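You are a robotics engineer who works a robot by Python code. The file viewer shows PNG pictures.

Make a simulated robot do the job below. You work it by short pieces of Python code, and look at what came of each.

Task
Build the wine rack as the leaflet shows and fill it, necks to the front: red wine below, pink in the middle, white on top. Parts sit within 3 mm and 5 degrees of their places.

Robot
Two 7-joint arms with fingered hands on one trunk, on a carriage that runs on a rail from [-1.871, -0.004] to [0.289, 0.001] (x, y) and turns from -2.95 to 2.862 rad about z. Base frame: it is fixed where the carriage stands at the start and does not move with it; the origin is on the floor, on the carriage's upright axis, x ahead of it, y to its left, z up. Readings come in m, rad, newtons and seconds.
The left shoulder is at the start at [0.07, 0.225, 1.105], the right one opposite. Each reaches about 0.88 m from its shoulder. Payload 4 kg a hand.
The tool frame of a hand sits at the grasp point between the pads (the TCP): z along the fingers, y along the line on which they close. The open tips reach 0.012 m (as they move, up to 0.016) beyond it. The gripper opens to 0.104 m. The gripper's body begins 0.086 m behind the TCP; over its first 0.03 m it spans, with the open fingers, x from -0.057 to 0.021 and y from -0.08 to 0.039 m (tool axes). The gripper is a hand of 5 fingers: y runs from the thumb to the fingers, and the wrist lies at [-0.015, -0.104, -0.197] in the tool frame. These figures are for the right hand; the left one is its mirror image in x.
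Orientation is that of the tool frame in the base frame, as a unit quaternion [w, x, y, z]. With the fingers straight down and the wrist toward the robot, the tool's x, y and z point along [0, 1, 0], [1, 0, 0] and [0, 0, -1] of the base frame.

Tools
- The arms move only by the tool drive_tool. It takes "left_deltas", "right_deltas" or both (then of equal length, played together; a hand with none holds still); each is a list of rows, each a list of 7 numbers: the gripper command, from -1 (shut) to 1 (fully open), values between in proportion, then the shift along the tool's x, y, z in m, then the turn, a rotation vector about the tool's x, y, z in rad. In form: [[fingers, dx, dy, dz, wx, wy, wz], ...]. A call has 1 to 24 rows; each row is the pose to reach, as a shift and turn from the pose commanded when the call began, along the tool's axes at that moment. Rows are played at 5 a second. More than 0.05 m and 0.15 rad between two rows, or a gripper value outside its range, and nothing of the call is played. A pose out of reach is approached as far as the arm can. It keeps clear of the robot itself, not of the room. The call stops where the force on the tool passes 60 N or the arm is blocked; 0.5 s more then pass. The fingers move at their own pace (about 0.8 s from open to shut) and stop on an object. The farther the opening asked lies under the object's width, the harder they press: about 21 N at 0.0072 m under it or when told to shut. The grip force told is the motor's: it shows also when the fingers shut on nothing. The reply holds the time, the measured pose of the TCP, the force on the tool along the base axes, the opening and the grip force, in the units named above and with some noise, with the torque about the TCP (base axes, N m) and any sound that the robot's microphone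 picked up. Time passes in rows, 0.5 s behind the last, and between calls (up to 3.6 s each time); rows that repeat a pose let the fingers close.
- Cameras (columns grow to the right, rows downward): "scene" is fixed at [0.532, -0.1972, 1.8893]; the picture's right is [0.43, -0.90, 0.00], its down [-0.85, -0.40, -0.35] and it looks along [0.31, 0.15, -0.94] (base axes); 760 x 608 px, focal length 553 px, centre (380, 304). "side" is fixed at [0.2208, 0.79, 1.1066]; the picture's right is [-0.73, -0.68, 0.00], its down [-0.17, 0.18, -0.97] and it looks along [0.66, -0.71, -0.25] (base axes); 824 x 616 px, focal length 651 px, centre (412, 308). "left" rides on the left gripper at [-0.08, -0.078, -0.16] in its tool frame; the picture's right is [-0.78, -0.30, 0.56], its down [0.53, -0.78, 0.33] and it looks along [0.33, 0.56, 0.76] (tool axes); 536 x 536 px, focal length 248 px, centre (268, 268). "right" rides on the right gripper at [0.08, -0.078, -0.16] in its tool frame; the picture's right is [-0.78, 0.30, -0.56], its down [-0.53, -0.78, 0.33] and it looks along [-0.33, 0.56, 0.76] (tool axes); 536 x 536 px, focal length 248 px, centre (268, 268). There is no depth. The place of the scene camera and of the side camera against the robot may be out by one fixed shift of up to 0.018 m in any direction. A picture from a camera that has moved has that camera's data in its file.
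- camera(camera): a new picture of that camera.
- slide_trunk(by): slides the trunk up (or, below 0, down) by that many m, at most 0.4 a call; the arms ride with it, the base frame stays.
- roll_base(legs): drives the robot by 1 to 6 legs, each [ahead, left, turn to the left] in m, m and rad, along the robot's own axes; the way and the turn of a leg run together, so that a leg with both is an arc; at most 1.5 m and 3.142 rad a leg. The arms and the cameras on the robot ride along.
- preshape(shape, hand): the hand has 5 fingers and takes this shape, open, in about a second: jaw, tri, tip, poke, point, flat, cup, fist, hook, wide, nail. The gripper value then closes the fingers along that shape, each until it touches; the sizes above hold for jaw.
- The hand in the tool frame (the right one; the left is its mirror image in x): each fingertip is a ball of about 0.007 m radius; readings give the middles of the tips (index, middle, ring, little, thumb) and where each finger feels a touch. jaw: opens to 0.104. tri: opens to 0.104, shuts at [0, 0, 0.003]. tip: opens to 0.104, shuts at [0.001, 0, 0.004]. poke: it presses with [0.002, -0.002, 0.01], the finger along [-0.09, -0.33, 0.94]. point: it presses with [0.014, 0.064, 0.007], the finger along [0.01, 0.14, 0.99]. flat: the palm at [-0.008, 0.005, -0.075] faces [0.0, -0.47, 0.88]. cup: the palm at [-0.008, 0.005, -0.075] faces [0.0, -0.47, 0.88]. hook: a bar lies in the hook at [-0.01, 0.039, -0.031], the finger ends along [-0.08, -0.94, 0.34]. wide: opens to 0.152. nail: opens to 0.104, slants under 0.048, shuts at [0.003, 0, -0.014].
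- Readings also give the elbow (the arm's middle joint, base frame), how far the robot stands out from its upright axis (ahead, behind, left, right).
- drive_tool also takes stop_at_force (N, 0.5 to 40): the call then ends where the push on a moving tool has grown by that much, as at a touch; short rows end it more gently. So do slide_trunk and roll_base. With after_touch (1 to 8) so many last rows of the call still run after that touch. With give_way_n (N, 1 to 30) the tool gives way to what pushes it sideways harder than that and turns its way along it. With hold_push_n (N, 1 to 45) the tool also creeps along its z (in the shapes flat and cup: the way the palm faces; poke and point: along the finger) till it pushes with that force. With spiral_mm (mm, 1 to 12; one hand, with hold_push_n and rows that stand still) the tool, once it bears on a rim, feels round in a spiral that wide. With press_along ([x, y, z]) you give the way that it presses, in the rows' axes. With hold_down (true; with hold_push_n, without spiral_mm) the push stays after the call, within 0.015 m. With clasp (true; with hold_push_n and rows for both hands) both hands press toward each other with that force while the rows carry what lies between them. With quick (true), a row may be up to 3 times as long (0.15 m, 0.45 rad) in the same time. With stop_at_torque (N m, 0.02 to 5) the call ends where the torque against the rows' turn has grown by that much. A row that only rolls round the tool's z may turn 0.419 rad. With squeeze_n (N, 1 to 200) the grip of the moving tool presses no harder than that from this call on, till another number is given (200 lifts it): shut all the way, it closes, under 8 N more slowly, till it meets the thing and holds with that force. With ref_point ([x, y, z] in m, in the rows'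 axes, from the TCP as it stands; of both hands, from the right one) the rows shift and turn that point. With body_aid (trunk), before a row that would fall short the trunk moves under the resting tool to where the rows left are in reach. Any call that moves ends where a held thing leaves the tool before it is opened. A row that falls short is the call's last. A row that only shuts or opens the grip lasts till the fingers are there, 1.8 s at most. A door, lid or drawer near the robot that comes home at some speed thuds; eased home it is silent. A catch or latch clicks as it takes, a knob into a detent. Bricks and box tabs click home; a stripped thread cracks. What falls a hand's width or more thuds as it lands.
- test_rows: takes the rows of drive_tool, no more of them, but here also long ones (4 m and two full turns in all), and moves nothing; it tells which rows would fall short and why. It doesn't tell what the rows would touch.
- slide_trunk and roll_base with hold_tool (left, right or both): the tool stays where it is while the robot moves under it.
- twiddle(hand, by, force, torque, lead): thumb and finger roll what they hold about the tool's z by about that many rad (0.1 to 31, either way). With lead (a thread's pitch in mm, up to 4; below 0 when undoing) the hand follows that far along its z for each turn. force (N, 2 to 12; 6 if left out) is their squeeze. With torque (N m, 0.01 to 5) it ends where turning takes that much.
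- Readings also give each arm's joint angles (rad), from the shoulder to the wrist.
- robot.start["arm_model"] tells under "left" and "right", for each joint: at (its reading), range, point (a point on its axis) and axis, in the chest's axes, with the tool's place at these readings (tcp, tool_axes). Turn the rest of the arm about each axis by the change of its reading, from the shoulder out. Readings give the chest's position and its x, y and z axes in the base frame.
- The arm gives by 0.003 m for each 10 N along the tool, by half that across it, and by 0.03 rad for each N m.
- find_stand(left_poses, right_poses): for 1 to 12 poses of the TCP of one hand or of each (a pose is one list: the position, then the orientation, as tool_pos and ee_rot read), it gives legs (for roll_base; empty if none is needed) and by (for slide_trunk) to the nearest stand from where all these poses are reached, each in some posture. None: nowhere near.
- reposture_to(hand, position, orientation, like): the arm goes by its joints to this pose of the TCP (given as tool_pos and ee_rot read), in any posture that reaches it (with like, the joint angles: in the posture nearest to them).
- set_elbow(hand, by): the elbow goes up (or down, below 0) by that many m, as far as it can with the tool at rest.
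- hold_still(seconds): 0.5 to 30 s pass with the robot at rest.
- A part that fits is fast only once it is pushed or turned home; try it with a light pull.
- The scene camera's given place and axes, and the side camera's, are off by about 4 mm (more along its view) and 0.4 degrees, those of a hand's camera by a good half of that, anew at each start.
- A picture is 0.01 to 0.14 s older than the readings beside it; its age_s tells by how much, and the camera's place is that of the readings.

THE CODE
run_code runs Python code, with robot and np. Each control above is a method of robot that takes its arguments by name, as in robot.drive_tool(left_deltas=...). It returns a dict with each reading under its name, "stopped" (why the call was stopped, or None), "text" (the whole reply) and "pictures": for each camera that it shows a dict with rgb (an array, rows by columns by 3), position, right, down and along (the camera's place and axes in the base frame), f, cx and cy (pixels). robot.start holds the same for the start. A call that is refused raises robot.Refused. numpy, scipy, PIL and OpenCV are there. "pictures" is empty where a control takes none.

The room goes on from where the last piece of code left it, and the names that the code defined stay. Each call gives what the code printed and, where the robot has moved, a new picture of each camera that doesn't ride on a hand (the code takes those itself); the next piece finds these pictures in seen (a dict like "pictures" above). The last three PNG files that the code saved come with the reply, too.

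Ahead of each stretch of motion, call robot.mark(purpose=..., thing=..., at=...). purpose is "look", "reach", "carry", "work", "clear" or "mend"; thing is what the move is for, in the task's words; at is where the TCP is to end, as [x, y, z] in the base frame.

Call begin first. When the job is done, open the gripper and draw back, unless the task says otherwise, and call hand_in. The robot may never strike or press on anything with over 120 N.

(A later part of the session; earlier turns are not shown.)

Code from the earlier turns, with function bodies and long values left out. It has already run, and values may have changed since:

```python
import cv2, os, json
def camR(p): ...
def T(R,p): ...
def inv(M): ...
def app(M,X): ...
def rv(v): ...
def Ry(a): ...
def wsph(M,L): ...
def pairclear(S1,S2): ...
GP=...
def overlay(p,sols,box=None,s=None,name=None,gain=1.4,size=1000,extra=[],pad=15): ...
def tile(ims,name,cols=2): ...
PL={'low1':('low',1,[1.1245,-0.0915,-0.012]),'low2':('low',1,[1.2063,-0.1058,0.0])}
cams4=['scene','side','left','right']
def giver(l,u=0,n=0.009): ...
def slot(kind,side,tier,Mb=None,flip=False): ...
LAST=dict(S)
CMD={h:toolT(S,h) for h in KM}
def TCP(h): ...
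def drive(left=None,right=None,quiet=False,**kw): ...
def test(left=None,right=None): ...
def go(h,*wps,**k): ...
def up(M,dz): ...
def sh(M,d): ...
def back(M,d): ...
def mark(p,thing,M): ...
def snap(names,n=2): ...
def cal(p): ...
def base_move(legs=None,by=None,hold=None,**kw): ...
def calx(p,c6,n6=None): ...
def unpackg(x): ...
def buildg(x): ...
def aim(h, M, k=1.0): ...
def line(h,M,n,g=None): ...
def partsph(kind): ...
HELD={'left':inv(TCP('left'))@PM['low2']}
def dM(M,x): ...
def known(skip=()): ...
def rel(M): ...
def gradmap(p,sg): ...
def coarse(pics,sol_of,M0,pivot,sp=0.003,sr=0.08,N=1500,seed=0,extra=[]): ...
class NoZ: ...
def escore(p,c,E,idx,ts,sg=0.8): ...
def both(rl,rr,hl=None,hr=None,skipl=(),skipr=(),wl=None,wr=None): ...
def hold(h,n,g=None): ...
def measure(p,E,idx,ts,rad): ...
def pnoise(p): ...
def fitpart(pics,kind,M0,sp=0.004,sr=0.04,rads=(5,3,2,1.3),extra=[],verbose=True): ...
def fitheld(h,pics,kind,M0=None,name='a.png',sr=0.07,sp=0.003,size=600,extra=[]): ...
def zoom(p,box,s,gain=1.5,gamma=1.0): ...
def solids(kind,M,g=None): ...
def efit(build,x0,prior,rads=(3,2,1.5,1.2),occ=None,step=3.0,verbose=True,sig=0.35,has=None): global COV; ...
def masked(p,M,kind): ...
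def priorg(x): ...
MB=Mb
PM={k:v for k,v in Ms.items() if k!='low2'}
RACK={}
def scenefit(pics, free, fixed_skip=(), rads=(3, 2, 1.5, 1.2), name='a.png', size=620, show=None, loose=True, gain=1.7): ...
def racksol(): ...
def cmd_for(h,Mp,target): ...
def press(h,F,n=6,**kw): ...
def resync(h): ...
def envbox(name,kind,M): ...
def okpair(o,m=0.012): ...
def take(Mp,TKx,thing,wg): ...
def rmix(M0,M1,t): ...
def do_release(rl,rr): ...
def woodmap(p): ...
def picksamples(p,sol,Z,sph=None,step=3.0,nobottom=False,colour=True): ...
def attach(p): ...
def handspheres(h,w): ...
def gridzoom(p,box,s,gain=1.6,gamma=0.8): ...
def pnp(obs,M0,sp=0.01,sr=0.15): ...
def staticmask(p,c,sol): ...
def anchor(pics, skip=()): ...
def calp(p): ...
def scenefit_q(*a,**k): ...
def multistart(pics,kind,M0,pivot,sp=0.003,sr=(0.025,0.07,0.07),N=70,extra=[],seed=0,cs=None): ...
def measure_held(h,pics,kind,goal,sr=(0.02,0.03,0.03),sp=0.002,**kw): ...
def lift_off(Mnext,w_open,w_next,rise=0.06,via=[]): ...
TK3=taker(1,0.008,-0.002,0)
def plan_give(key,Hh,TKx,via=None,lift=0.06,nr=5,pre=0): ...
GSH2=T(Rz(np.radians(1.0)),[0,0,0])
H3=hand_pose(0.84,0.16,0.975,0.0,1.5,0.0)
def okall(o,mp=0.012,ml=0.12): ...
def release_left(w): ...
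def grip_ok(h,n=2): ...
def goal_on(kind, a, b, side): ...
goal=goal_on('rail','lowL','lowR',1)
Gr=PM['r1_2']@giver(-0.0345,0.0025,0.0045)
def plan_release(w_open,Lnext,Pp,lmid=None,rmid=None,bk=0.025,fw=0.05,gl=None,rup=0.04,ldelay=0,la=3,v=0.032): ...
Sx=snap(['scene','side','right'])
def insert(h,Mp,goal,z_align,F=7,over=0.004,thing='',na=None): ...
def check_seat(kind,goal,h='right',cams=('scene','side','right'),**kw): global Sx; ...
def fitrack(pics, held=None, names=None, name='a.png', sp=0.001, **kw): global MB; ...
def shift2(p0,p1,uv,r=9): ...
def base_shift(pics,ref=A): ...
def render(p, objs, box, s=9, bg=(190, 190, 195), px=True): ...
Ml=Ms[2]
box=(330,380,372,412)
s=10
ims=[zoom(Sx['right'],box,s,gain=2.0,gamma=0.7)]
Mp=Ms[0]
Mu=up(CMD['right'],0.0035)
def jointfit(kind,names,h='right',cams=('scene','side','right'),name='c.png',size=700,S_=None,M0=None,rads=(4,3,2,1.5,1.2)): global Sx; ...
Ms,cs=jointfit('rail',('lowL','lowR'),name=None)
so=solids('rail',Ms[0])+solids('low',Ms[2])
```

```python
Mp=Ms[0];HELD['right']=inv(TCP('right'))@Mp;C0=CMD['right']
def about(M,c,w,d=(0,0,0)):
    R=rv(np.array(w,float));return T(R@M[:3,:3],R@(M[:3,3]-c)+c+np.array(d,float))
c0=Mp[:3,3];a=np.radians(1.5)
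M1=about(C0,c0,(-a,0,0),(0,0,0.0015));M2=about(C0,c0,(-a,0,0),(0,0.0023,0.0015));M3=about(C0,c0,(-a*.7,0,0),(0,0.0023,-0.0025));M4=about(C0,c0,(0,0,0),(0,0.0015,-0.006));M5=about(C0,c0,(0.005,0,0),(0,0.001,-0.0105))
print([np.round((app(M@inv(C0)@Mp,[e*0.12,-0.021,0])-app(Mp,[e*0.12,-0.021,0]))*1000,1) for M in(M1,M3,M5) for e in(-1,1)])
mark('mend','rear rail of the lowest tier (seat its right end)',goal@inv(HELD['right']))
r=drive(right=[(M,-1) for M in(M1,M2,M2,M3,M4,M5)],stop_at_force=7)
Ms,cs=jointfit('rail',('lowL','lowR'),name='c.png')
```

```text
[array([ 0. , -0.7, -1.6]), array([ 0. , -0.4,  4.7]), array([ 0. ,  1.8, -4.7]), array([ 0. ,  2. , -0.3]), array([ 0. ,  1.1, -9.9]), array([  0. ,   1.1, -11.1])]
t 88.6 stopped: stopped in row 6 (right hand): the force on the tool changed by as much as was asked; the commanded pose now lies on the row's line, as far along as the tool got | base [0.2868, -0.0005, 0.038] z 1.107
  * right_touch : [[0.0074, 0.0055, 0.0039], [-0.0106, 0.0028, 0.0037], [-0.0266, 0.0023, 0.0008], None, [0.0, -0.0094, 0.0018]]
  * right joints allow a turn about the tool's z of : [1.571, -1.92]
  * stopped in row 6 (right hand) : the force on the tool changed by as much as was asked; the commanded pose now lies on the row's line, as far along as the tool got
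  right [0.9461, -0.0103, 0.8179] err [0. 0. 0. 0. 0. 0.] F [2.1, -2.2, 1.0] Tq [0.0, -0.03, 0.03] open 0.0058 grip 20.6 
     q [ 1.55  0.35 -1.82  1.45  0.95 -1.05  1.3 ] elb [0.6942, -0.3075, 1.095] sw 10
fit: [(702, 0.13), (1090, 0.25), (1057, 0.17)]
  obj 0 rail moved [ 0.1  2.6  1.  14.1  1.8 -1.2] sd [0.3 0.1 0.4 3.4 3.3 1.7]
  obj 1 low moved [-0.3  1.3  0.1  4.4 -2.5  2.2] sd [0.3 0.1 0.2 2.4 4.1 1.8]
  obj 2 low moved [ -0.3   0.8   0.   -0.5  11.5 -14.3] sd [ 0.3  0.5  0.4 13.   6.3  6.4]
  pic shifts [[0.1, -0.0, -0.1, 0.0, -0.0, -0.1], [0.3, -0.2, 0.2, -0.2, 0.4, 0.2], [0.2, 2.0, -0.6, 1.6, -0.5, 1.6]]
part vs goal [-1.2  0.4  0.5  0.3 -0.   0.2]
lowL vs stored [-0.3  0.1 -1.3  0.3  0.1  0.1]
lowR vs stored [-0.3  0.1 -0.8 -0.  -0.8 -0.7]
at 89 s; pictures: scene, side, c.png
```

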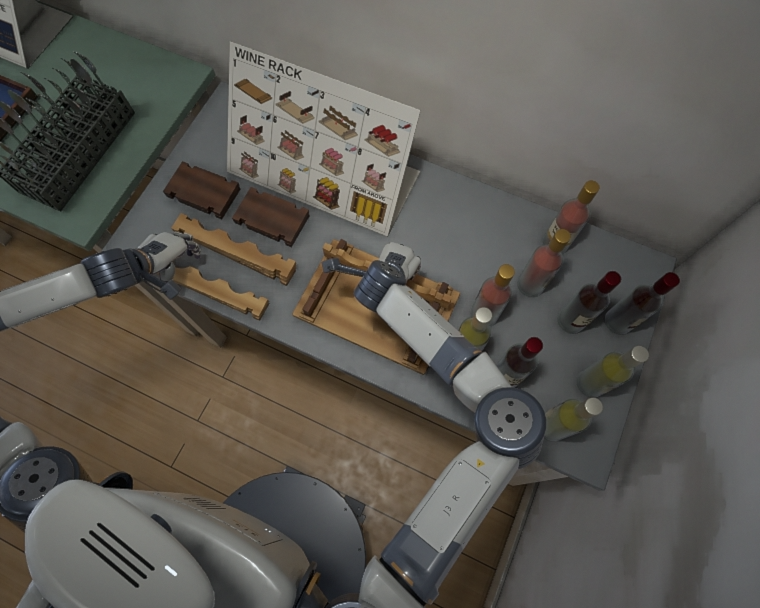

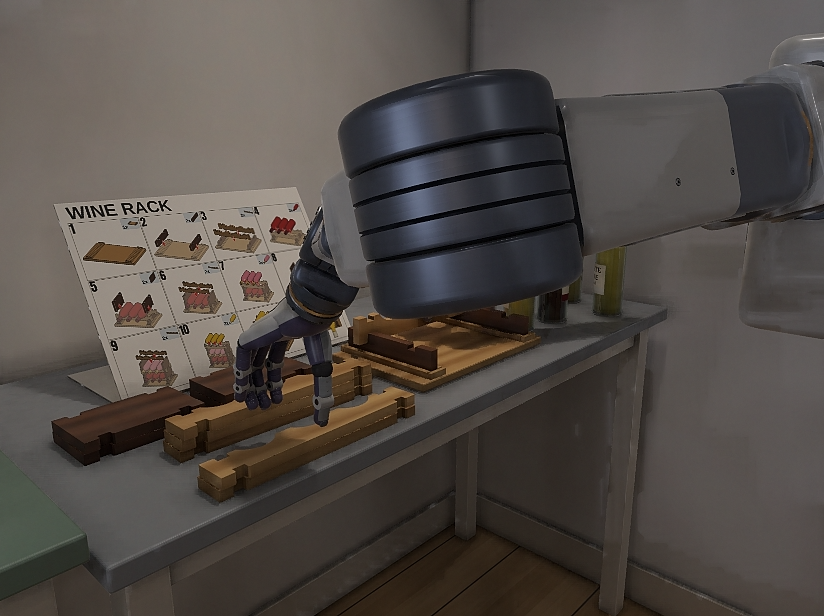

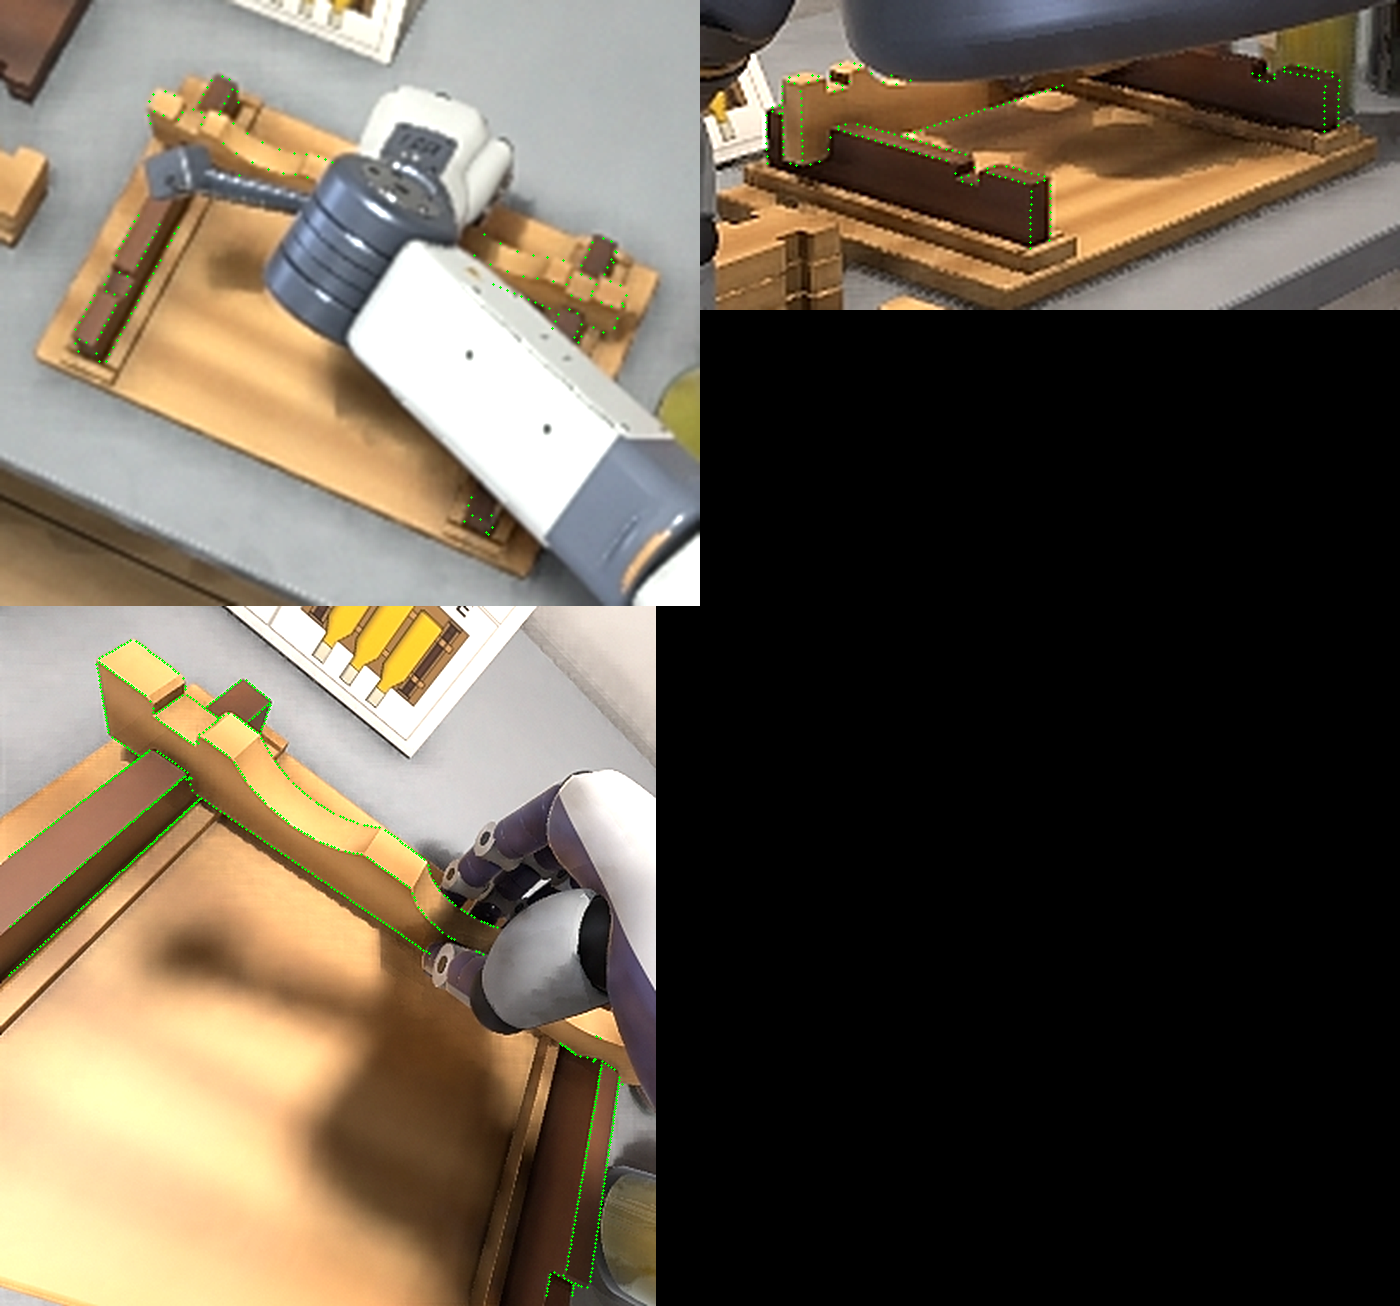

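```python
RACK['r0B']=('rail',Ms[0]);envbox('r0B','rail',Ms[0]);RACK['lowL']=('low',Ms[1]);RACK['lowR']=('low',Ms[2])
print(GSH2, PL)
Sl=snap(['scene','side','left'])
(Mn,),cs=scenefit(list(Sl.values()),[('rail',PM['r1_2'],0.002,0.02)],fixed_skip=('r1_2',),rads=(4,3,2,1.5,1.2),name='c.png')
print(rel(inv(PM['r1_2'])@Mn), rel(inv(PM['r1_2'])@Gr), rel(giver(-0.0345,0.0025,0.0045)), rel(inv(Mn)@TCP('left')))
print(rel(TK3),H3)
```

```text
[[ 0.9998 -0.0175  0.      0.    ]
 [ 0.0175  0.9998  0.      0.    ]
 [ 0.      0.      1.      0.    ]
 [ 0.      0.      0.      1.    ]] {'low1': ('low', 1, [1.1245, -0.0915, -0.012]), 'low2': ('low', 1, [1.2063, -0.1058, 0.0]), 'r1_1': ('rail', 1, [0.7765, 0.354, 0.045]), 'r2_1': ('rail', 1, [0.878, 0.339, 0.016]), 'r1_2': ('rail', 2, [0.7765, 0.354, 0.045]), 'r2_2': ('rail', 2, [0.878, 0.339, 0.016]), 'r1_3': ('rail', 3, [0.7765, 0.354, 0.045]), 'r2_3': ('rail', 3, [0.878, 0.339, 0.016]), 'tA_1': ('tall', 1, [0.98, 0.489, 0.03]), 'tB_1': ('tall', 1, [0.9865, 0.3075, 0.023]), 'tA_2': ('tall', 2, [0.98, 0.489, 0.03]), 'tB_2': ('tall', 2, [0.9865, 0.3075, 0.023])}
fit: [(719, 0.11), (1171, 0.21), (1099, 0.18)]
  obj 0 rail moved [ -1.    0.1   0.    1.6   3.2 -16.5] sd [0.1 0.1 0.2 1.1 4.2 0.9]
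  pic shifts [[0.0, -0.1, 0.1, -0.0, -0.0, 0.0], [0.1, -0.1, 0.3, -0.0, 0.3, 0.0], [-1.7, -0.5, 0.3, 0.4, -2.6, 1.3]]
[-0.1 -1.   0.  -0.2  0.1 -0.9] [-34.5   2.5   4.5   0.  180.    0. ] [-34.5   2.5   4.5   0.  180.    0. ] [ -33.3   -0.    45.2    1.5 -179.6   -0.3]
[   8.    -2.     0.     0.   127.3 -127.3] [[ 0.      0.0707 -0.9975  0.84  ]
 [-1.      0.      0.      0.16  ]
 [ 0.      0.9975  0.0707  0.975 ]
 [ 0.      0.      0.      1.    ]]
at 89 s; pictures: c.png
```

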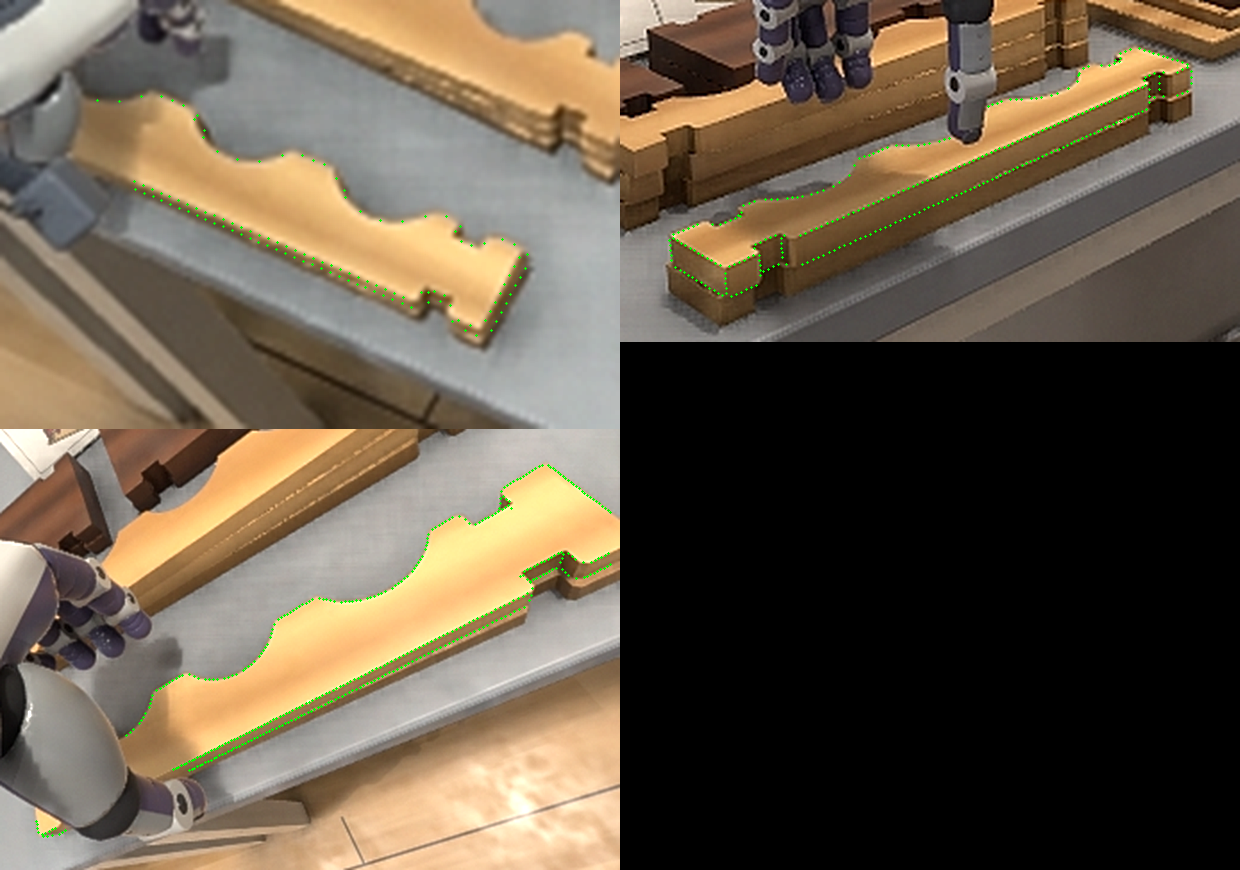

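```python
PM['r1_2']=Mn;envbox('r1_2','rail',Mn)
Gr=Mn@giver(-0.0345,0.0025,0.0045)
Gc=aim('left',sh(Gr,np.array([0.0008,0,0])),0.7)
Tw=back(H3@TK3,0.062)
rr=lift_off(Tw,0.04,0.044)
rl=line('left',Gc,4)+[(Gc,-1.0)]*6
o=both(rl,rr,skipl=('r1_2','r1_1','table'),skipr=('r0B',),wl=0.05)
print(len(rl),len(rr),okall(o))
```

```text
left n 12 err 0.0000 lim 0.47 | hand 0.016 r2_3 s15 r3 | arm 0.203 r1_2 s9 r3 | q [ 1.16  1.38 -1.52  2.    0.84 -0.81  0.9 ] elb [0.41 0.56 1.08]
right n 12 err 0.0000 lim 0.36 | hand 0.034 base s10 r0 | arm 0.070 W1 s8 r0 | q [ 1.89 -0.04 -1.58  1.33  1.32 -1.54  1.41] elb [ 0.69 -0.18  1.21]
pair [0.237, 0.238, 0.239, 0.243, 0.244, 0.232, 0.219, 0.212, 0.211, 0.198, 0.184, 0.177]
test: ['every row is in reach']
10 12 True
at 89 s; pictures: scene, side
```

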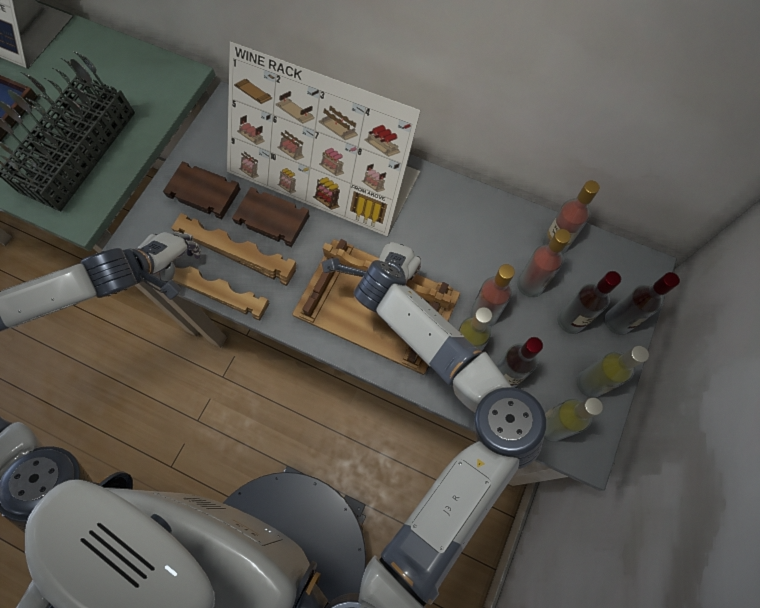

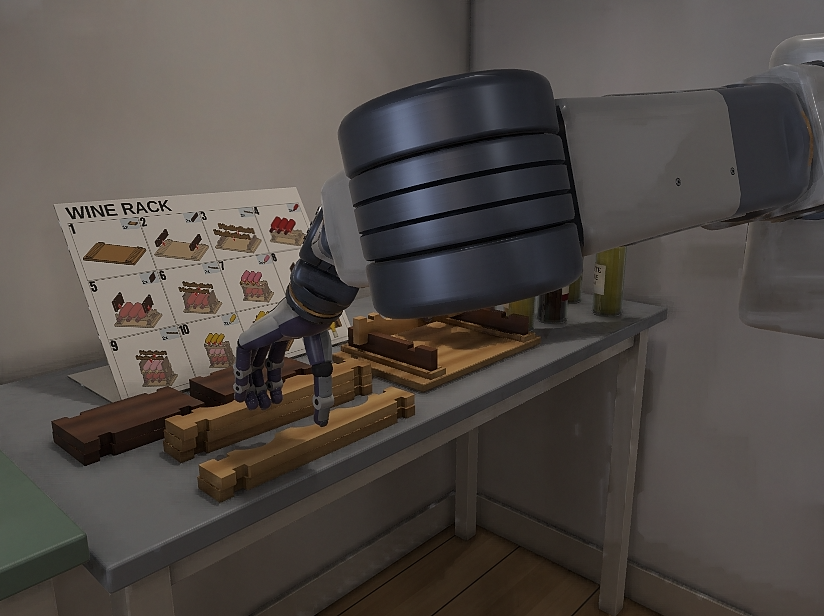

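```python
mark('reach','front rail of the lowest tier',Gr)
r=drive(left=rl,right=rr);HELD.pop('right',None)
print(grip_ok('left'))
def refit(names,cams=('scene','side','right'),name='c.png',store=True,sp=0.0015,sr=0.02,size=700,S_=None,rads=(3,2,1.5,1.2)):
    global Sx
    Sx=snap(cams) if S_ is None else S_
    Ms,cs=scenefit([Sx[k] for k in cams],[(RACK[n][0],RACK[n][1],sp,sr) for n in names],fixed_skip=names,rads=rads,name=name,size=size)
    for n,M in zip(names,Ms):
        print(n,'vs stored',rel(inv(RACK[n][1])@M),'vs nominal',rel(inv(NOM(n))@M))
        if store: RACK[n]=(RACK[n][0],M);envbox(n,RACK[n][0],M)
    return Ms,cs
def NOM(n):
    if n[:3]=='low': M=slot('low',1 if n[3]=='L' else -1,0)
    elif n[0]=='r': M=slot('rail',1 if n[2]=='B' else -1,int(n[1]))
    else: M=slot('tall',1 if n[2]=='L' else -1,int(n[1]))
    if n in RACK and RACK[n][1][:3,0]@M[:3,0]<0: M=M@Ry4(np.pi)
    return M
def Ry4(a): return T(Ry(a)[:3,:3],[0,0,0])
Ms,cs=refit(('r0B','lowL','lowR'))
```

```text
t 91.6 stopped: None | base [0.2868, -0.0005, 0.038] z 1.1055
  * left_touch : [[-0.007, 0.0218, 0.004], [0.0087, 0.0199, 0.004], None, None, [-0.0004, -0.0208, 0.003]]
  * left joints allow a turn about the tool's z of : [3.491, -2.269]
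  * right joints allow a turn about the tool's z of : [0.698, -2.269]
  left [0.7756, 0.3909, 0.7835] err [-2.8  1.1  0.7 12.8 -3.  -0.2] F [0.1, 0.0, -0.2] Tq [-0.01, -0.04, 0.03] open 0.0342 grip 20.7 
     q [ 1.15  1.39 -1.51  2.02  0.82 -0.82  0.92] elb [0.4073, 0.5621, 1.072] sw 8
  right [0.8445, 0.1539, 1.0357] err [ 0.3  1.9  0.9 -0.1 -0.1 -1.4] F [-0.3, 0.0, -0.4] Tq [0.03, -0.01, 0.0] open 0.0439 grip 0.0 
     q [ 1.9  -0.04 -1.57  1.32  1.32 -1.54  1.41] elb [0.6879, -0.1729, 1.2137] sw 12
True
fit: [(385, 0.17), (827, 0.27), (933, 0.15)]
  obj 0 rail moved [-0.1 -0.4 -0.2  3.   4.1  1. ] sd [ 0.5  0.5  1.1 10.1 11.9  4.8]
  obj 1 low moved [ 0.2 -0.3 -0.   2.1 -0.8  2.1] sd [ 0.4  0.3  0.5 15.6  7.1  4.2]
  obj 2 low moved [ 0.  -0.1  0.2 -4.7 -2.7  1.5] sd [ 0.5  0.5  0.9 17.2 12.1  7.7]
  pic shifts [[0.2, 0.0, -0.1, -0.0, -0.0, 0.0], [0.2, -0.1, 0.0, -0.1, 0.1, 0.1], [0.6, -0.2, 0.1, 0.2, -0.9, 0.9]]
r0B vs stored [ 0.4 -0.2  0.1 -0.2  0.1 -0.2] vs nominal [-0.5  1.   0.3  0.  -0.   0. ]
lowL vs stored [ 0.2 -0.   0.3  0.1  0.1  0. ] vs nominal [ 0.2  1.  -0.5  0.7  0.1  0.2]
lowR vs stored [-0.   0.2  0.1 -0.3  0.1  0.2] vs nominal [-0.1  0.9 -0.  -1.4 -0.3 -0.4]
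at 92 s; pictures: scene, side, c.png
```

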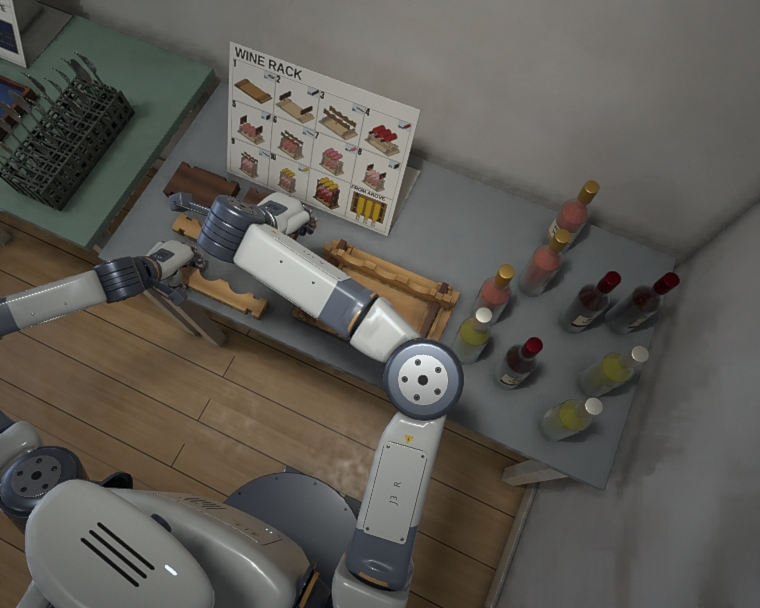

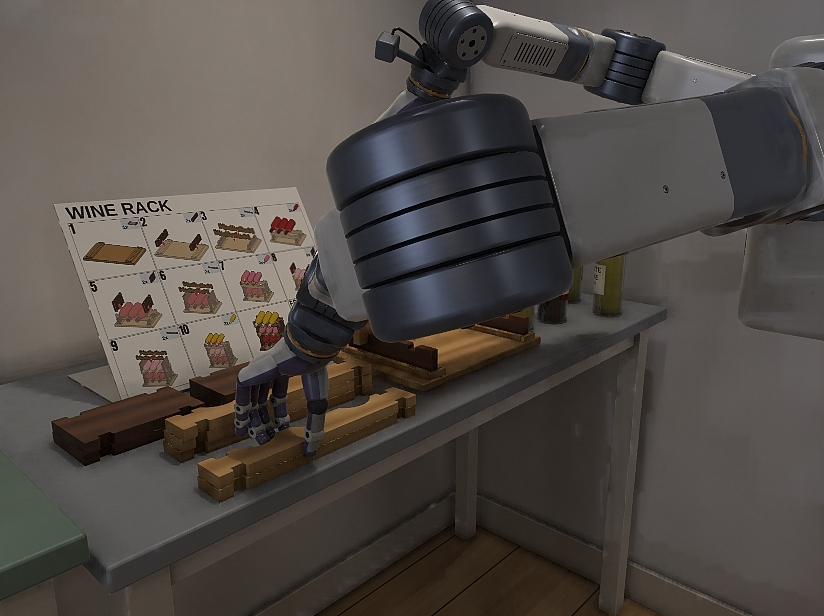

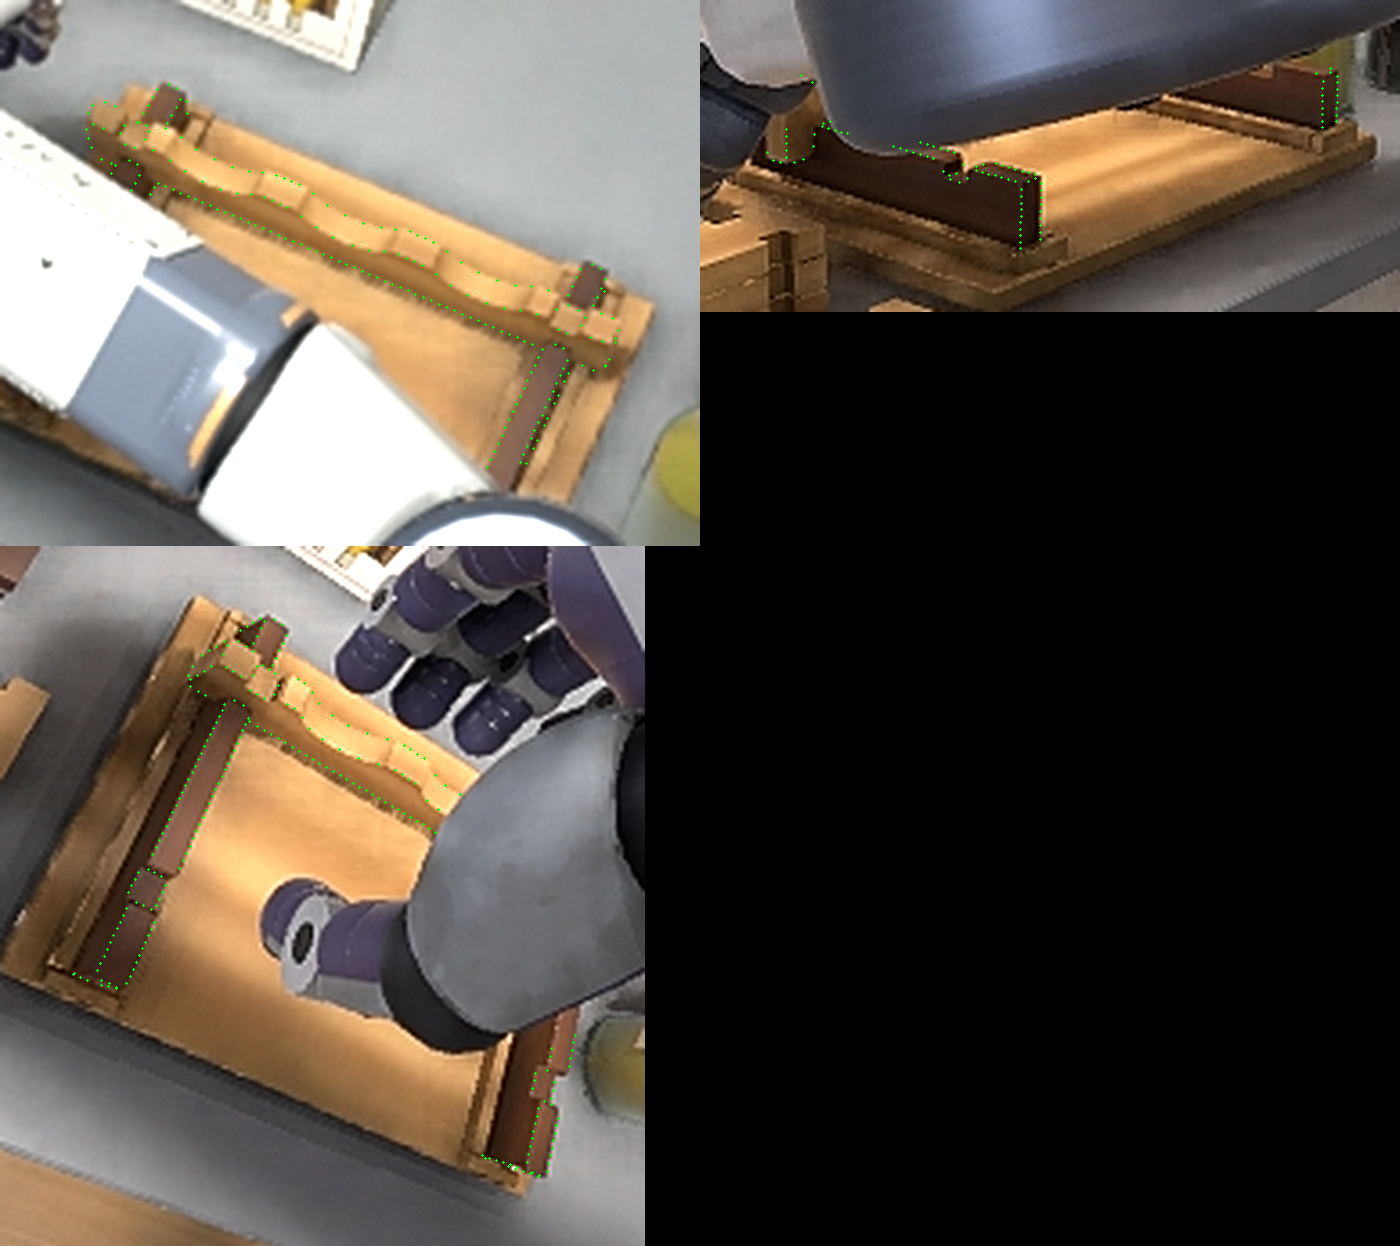

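```python
rl,rr,Gm=plan_give('r1_2',H3,TK3,via=[0.83,0.32,0.91,0.45])
o=both(rl,rr,hl='rail',wl=0.034,skipl=('r1_1','table'))
hs=[pairclear(wsph(M@HELD['left'],partsph('rail')),wsph(TCP('right'),handspheres('right',0.044))) for M,g in rl];print(np.round(hs,3))
assert okall(o) and min(hs)>0.012
mark('carry','front rail of the lowest tier',Gm)
r=drive(left=rl)
Sx=snap(cams4);Mp=fitheld('left',list(Sx.values()),'rail',name='c.png',sr=0.05)
```

```text
left n 15 err 0.0000 lim 0.20 | hand 0.025 r2_3 s15 r0 | arm 0.147 table s9 r14 | q [ 0.84  0.93 -1.49  2.13 -1.29 -1.37  1.93] elb [0.5  0.5  0.96]
right n 15 err 0.0000 lim 0.36 | hand 0.192 r0B s10 r0 | arm 0.207 W1 s4 r0 | q [ 1.89 -0.04 -1.57  1.33  1.32 -1.54  1.41] elb [ 0.69 -0.18  1.21]
pair [0.173, 0.167, 0.159, 0.155, 0.145, 0.129, 0.112, 0.098, 0.086, 0.075, 0.064, 0.054, 0.043, 0.029, 0.022]
test: ['every row is in reach']
[0.237 0.217 0.185 0.163 0.146 0.13  0.113 0.099 0.087 0.076 0.065 0.055 0.045 0.039 0.036]
t 95.0 stopped: None | base [0.2868, -0.0005, 0.038] z 1.1053
  * left_touch : [[-0.0052, 0.0218, 0.0039], [0.0091, 0.0204, 0.0038], None, None, [-0.0007, -0.0209, 0.0029]]
  * left joints allow a turn about the tool's z of : [4.712, -2.967]
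  left [0.8339, 0.1934, 0.9768] err [-1.6 -3.  -1.7  7.2 -0.5  4.7] F [-0.1, 0.4, -0.7] Tq [0.03, -0.01, 0.04] open 0.0342 grip 21.3 
     q [ 0.84  0.93 -1.5   2.13 -1.3  -1.38  1.91] elb [0.504, 0.4933, 0.9622] sw -6
multi [-4.2  0.5  1.5 24.2 31.7 28.6] [0.79 0.7  0.65 0.62 0.56 0.48 0.42 0.38 0.31]
fit: [(0, None), (72, 0.18), (288, 0.29), (139, 0.19)]
  moved [  1.7  -0.3  -0.2   3.7 -19.5  -7. ] sd [0.7 0.7 0.6 1.9 4.7 2. ]
  change in part frame [-0.4  0.1  1.6 -0.7  1.4 -1.5]
at 95 s; pictures: scene, side, c.png
```

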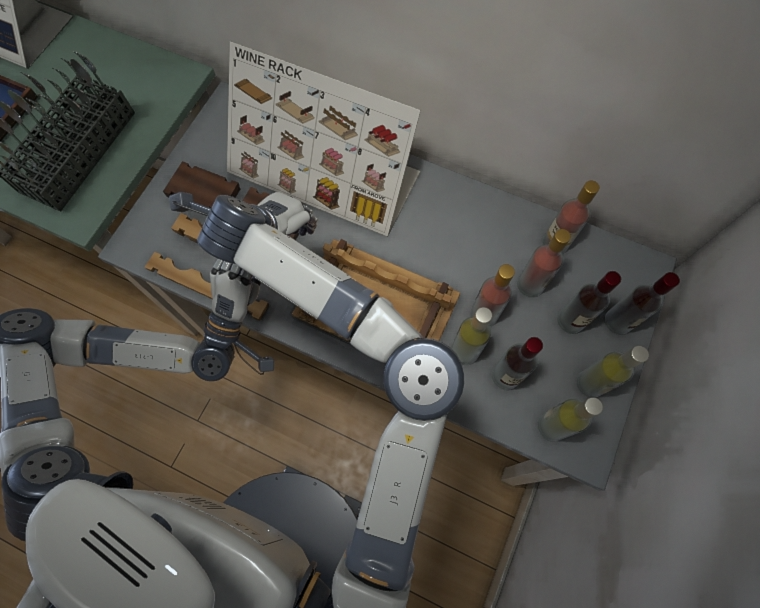

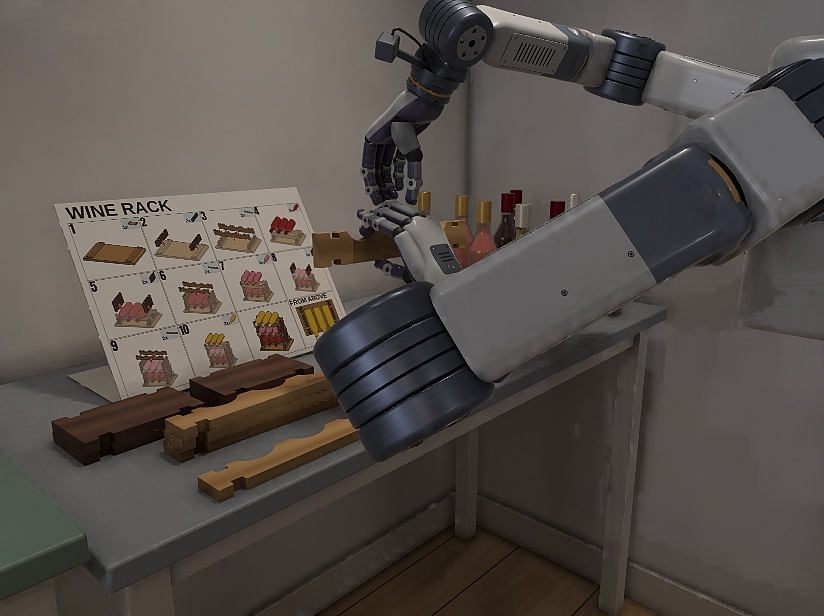

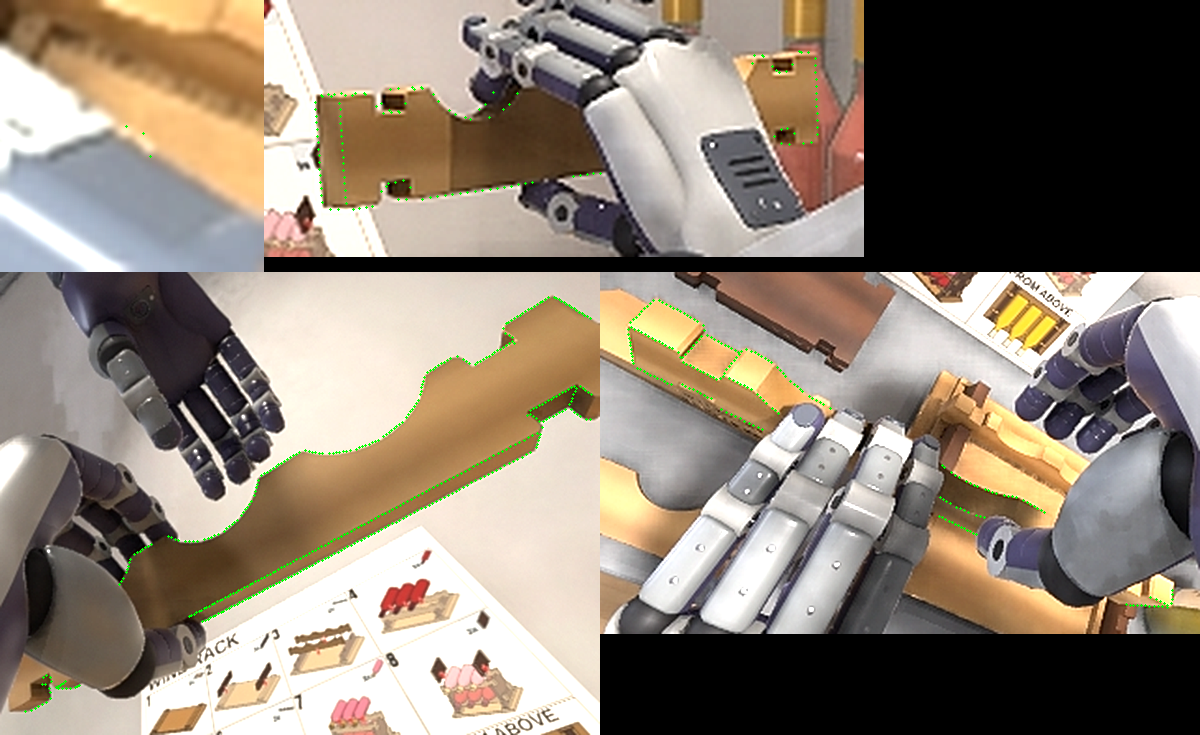

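```python
r=take(Mp,TK3,'front rail of the lowest tier',0.034)
print(grip_ok('right'))
if grip_ok('right'):
    release_left(0.068)
    Sx=snap(cams4);Mp=fitheld('right',list(Sx.values()),'rail',name='c.png',sr=(0.04,0.04,0.08))
    print(rel(inv(TK3)@inv(HELD['right'])))
```

```text
hand gap 0.014 corr [  3.7   5.9  14.8 -35.1 -11.7 -27.9]
t 98.5 stopped: None | base [0.2868, -0.0005, 0.038] z 1.1084
  * left_mean force : [0.84, -0.24, -1.23]
  * left_touch : [[-0.0064, 0.02, 0.0039], [0.0085, 0.0199, 0.0038], None, None, [0.0, -0.0213, 0.0031]]
  * right_mean force : [-0.75, 0.36, 0.23]
  * right_touch : [[0.0053, 0.0053, 0.0035], [-0.0103, 0.0037, 0.0043], [-0.0275, 0.0021, 0.0008], [-0.0414, 0.0003, -0.0118], [0.0002, -0.0103, 0.0034]]
  * right joints allow a turn about the tool's z of : [1.047, -2.443]
  right [0.8364, 0.1492, 0.9703] err [-0.2  1.  -0.2 -3.   8.1 -0.2] F [-2.2, -0.4, -0.8] Tq [0.0, -0.03, 0.13] open 0.006 grip 21.1 
     q [ 1.79  0.   -1.63  1.44  1.25 -1.45  1.49] elb [0.6986, -0.1916, 1.1824] sw 11
  left 0.0335 20.8 [2.2, 0.9, -0.9]
True
released: left 0.0685 right 0.0054 20.9 [[0.0063, 0.0058, 0.0042], [-0.009, 0.003, 0.0041], [-0.0258, 0.0004, -0.0005], None, [0.0, -0.0085, 0.0031]]
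multi [  -3.     1.    -3.7   11.8   13.2 -171.1] [0.56 0.45 0.39 0.36 0.34 0.33 0.31 0.28 0.25]
fit: [(17, 0.31), (94, 0.16), (94, 0.05), (170, 0.14)]
  moved [ -0.4   0.    0.8 -12.4  11.6  -6.3] sd [0.6 0.7 0.6 1.9 4.8 2.1]
  change in part frame [ -0.7  -3.    1.7  -1.  -10.2  -0.8]
[ -0.6   2.8  -2.4  -0.5  -1.  -10.2]
at 100 s; pictures: scene, side, c.png
```

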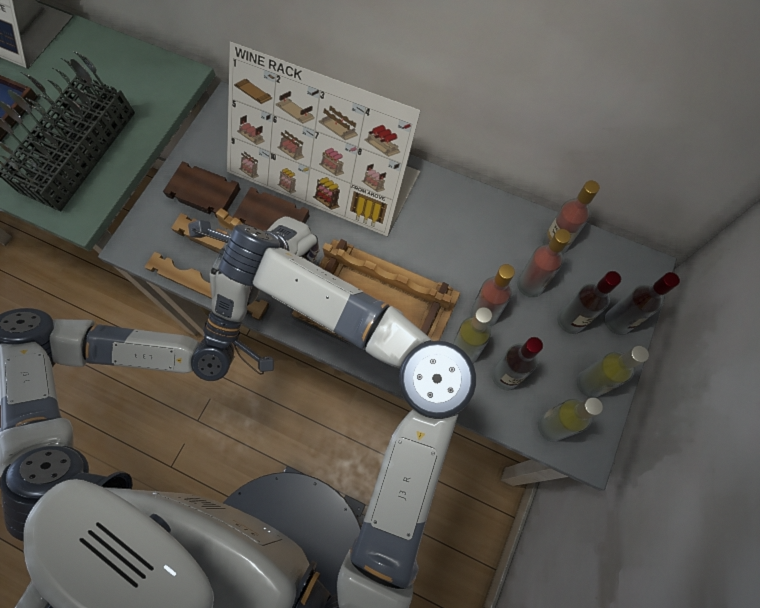

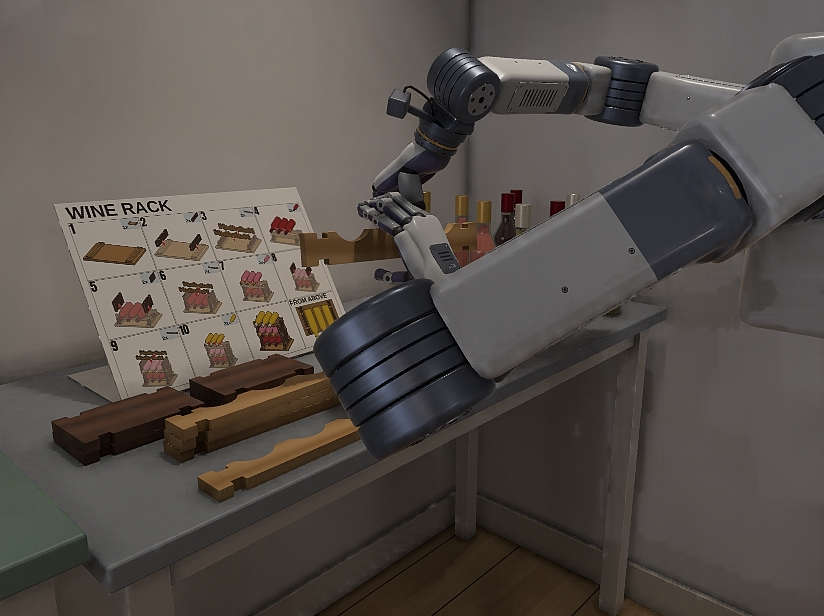

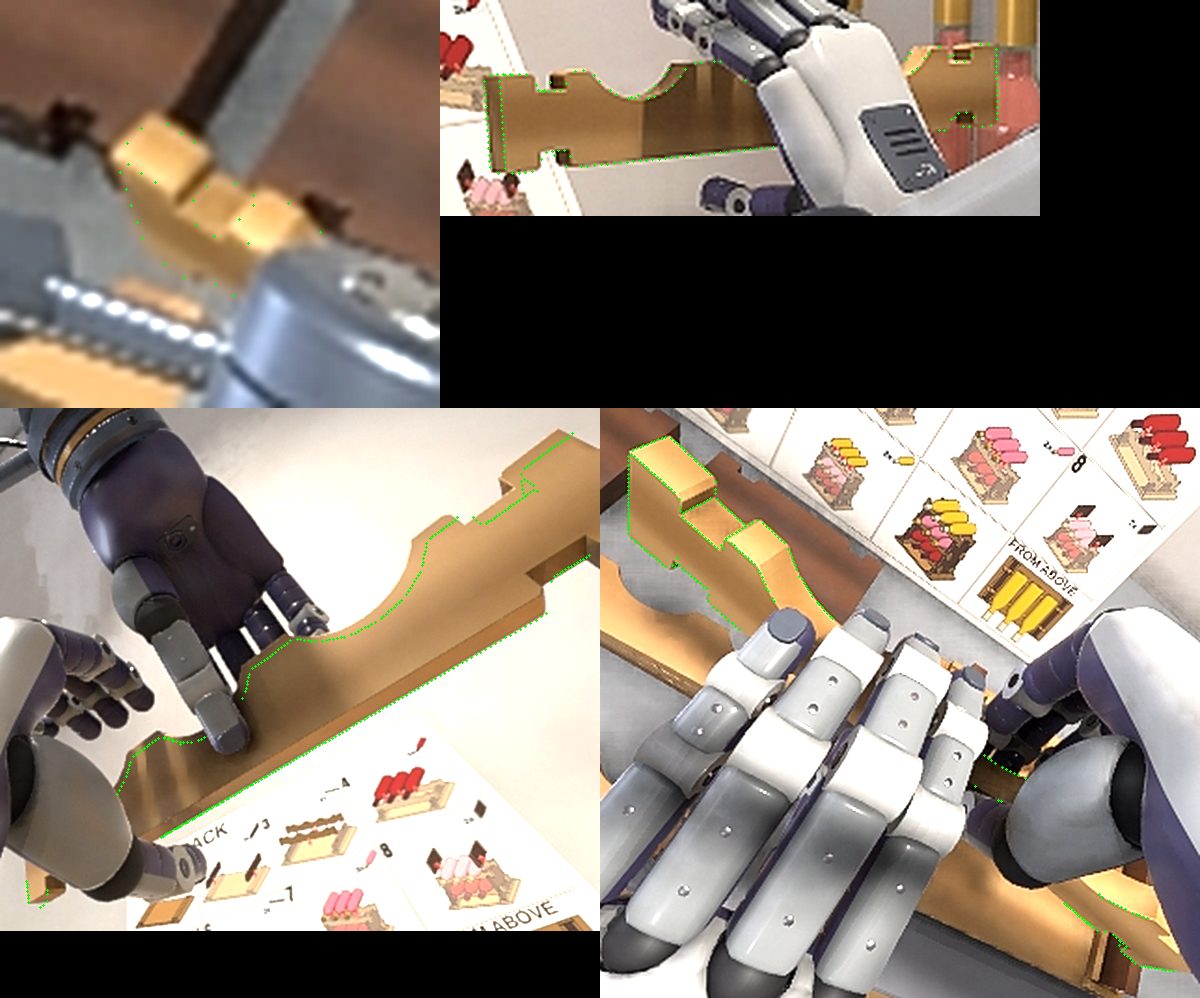

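```python
Sx=snap(cams4);Mp=fitheld('right',list(Sx.values()),'rail',name='c.png',sr=(0.03,0.03,0.05))
print(rel(inv(TK3)@inv(HELD['right'])), LAST['right_touch'])
```

```text
multi [-0.8  0.1  1.7 -4.4 15.4 -0.5] [0.86 0.85 0.83 0.79 0.71 0.69 0.55 0.47 0.4 ]
fit: [(17, 0.16), (94, 0.19), (302, 0.21), (171, 0.2)]
  moved [ 1.6  0.4  0.3  2.8 -6.6  2.9] sd [0.6 0.6 0.6 1.9 4.  1.9]
  change in part frame [-0.7  2.  -0.6 -0.5  0.1  0.2]
[ -1.4   2.2  -0.4  -1.1  -0.9 -10.1] [[0.0063, 0.0058, 0.0042], [-0.009, 0.003, 0.0041], [-0.0258, 0.0004, -0.0005], None, [0.0, -0.0085, 0.0031]]
at 100 s; pictures: c.png
```

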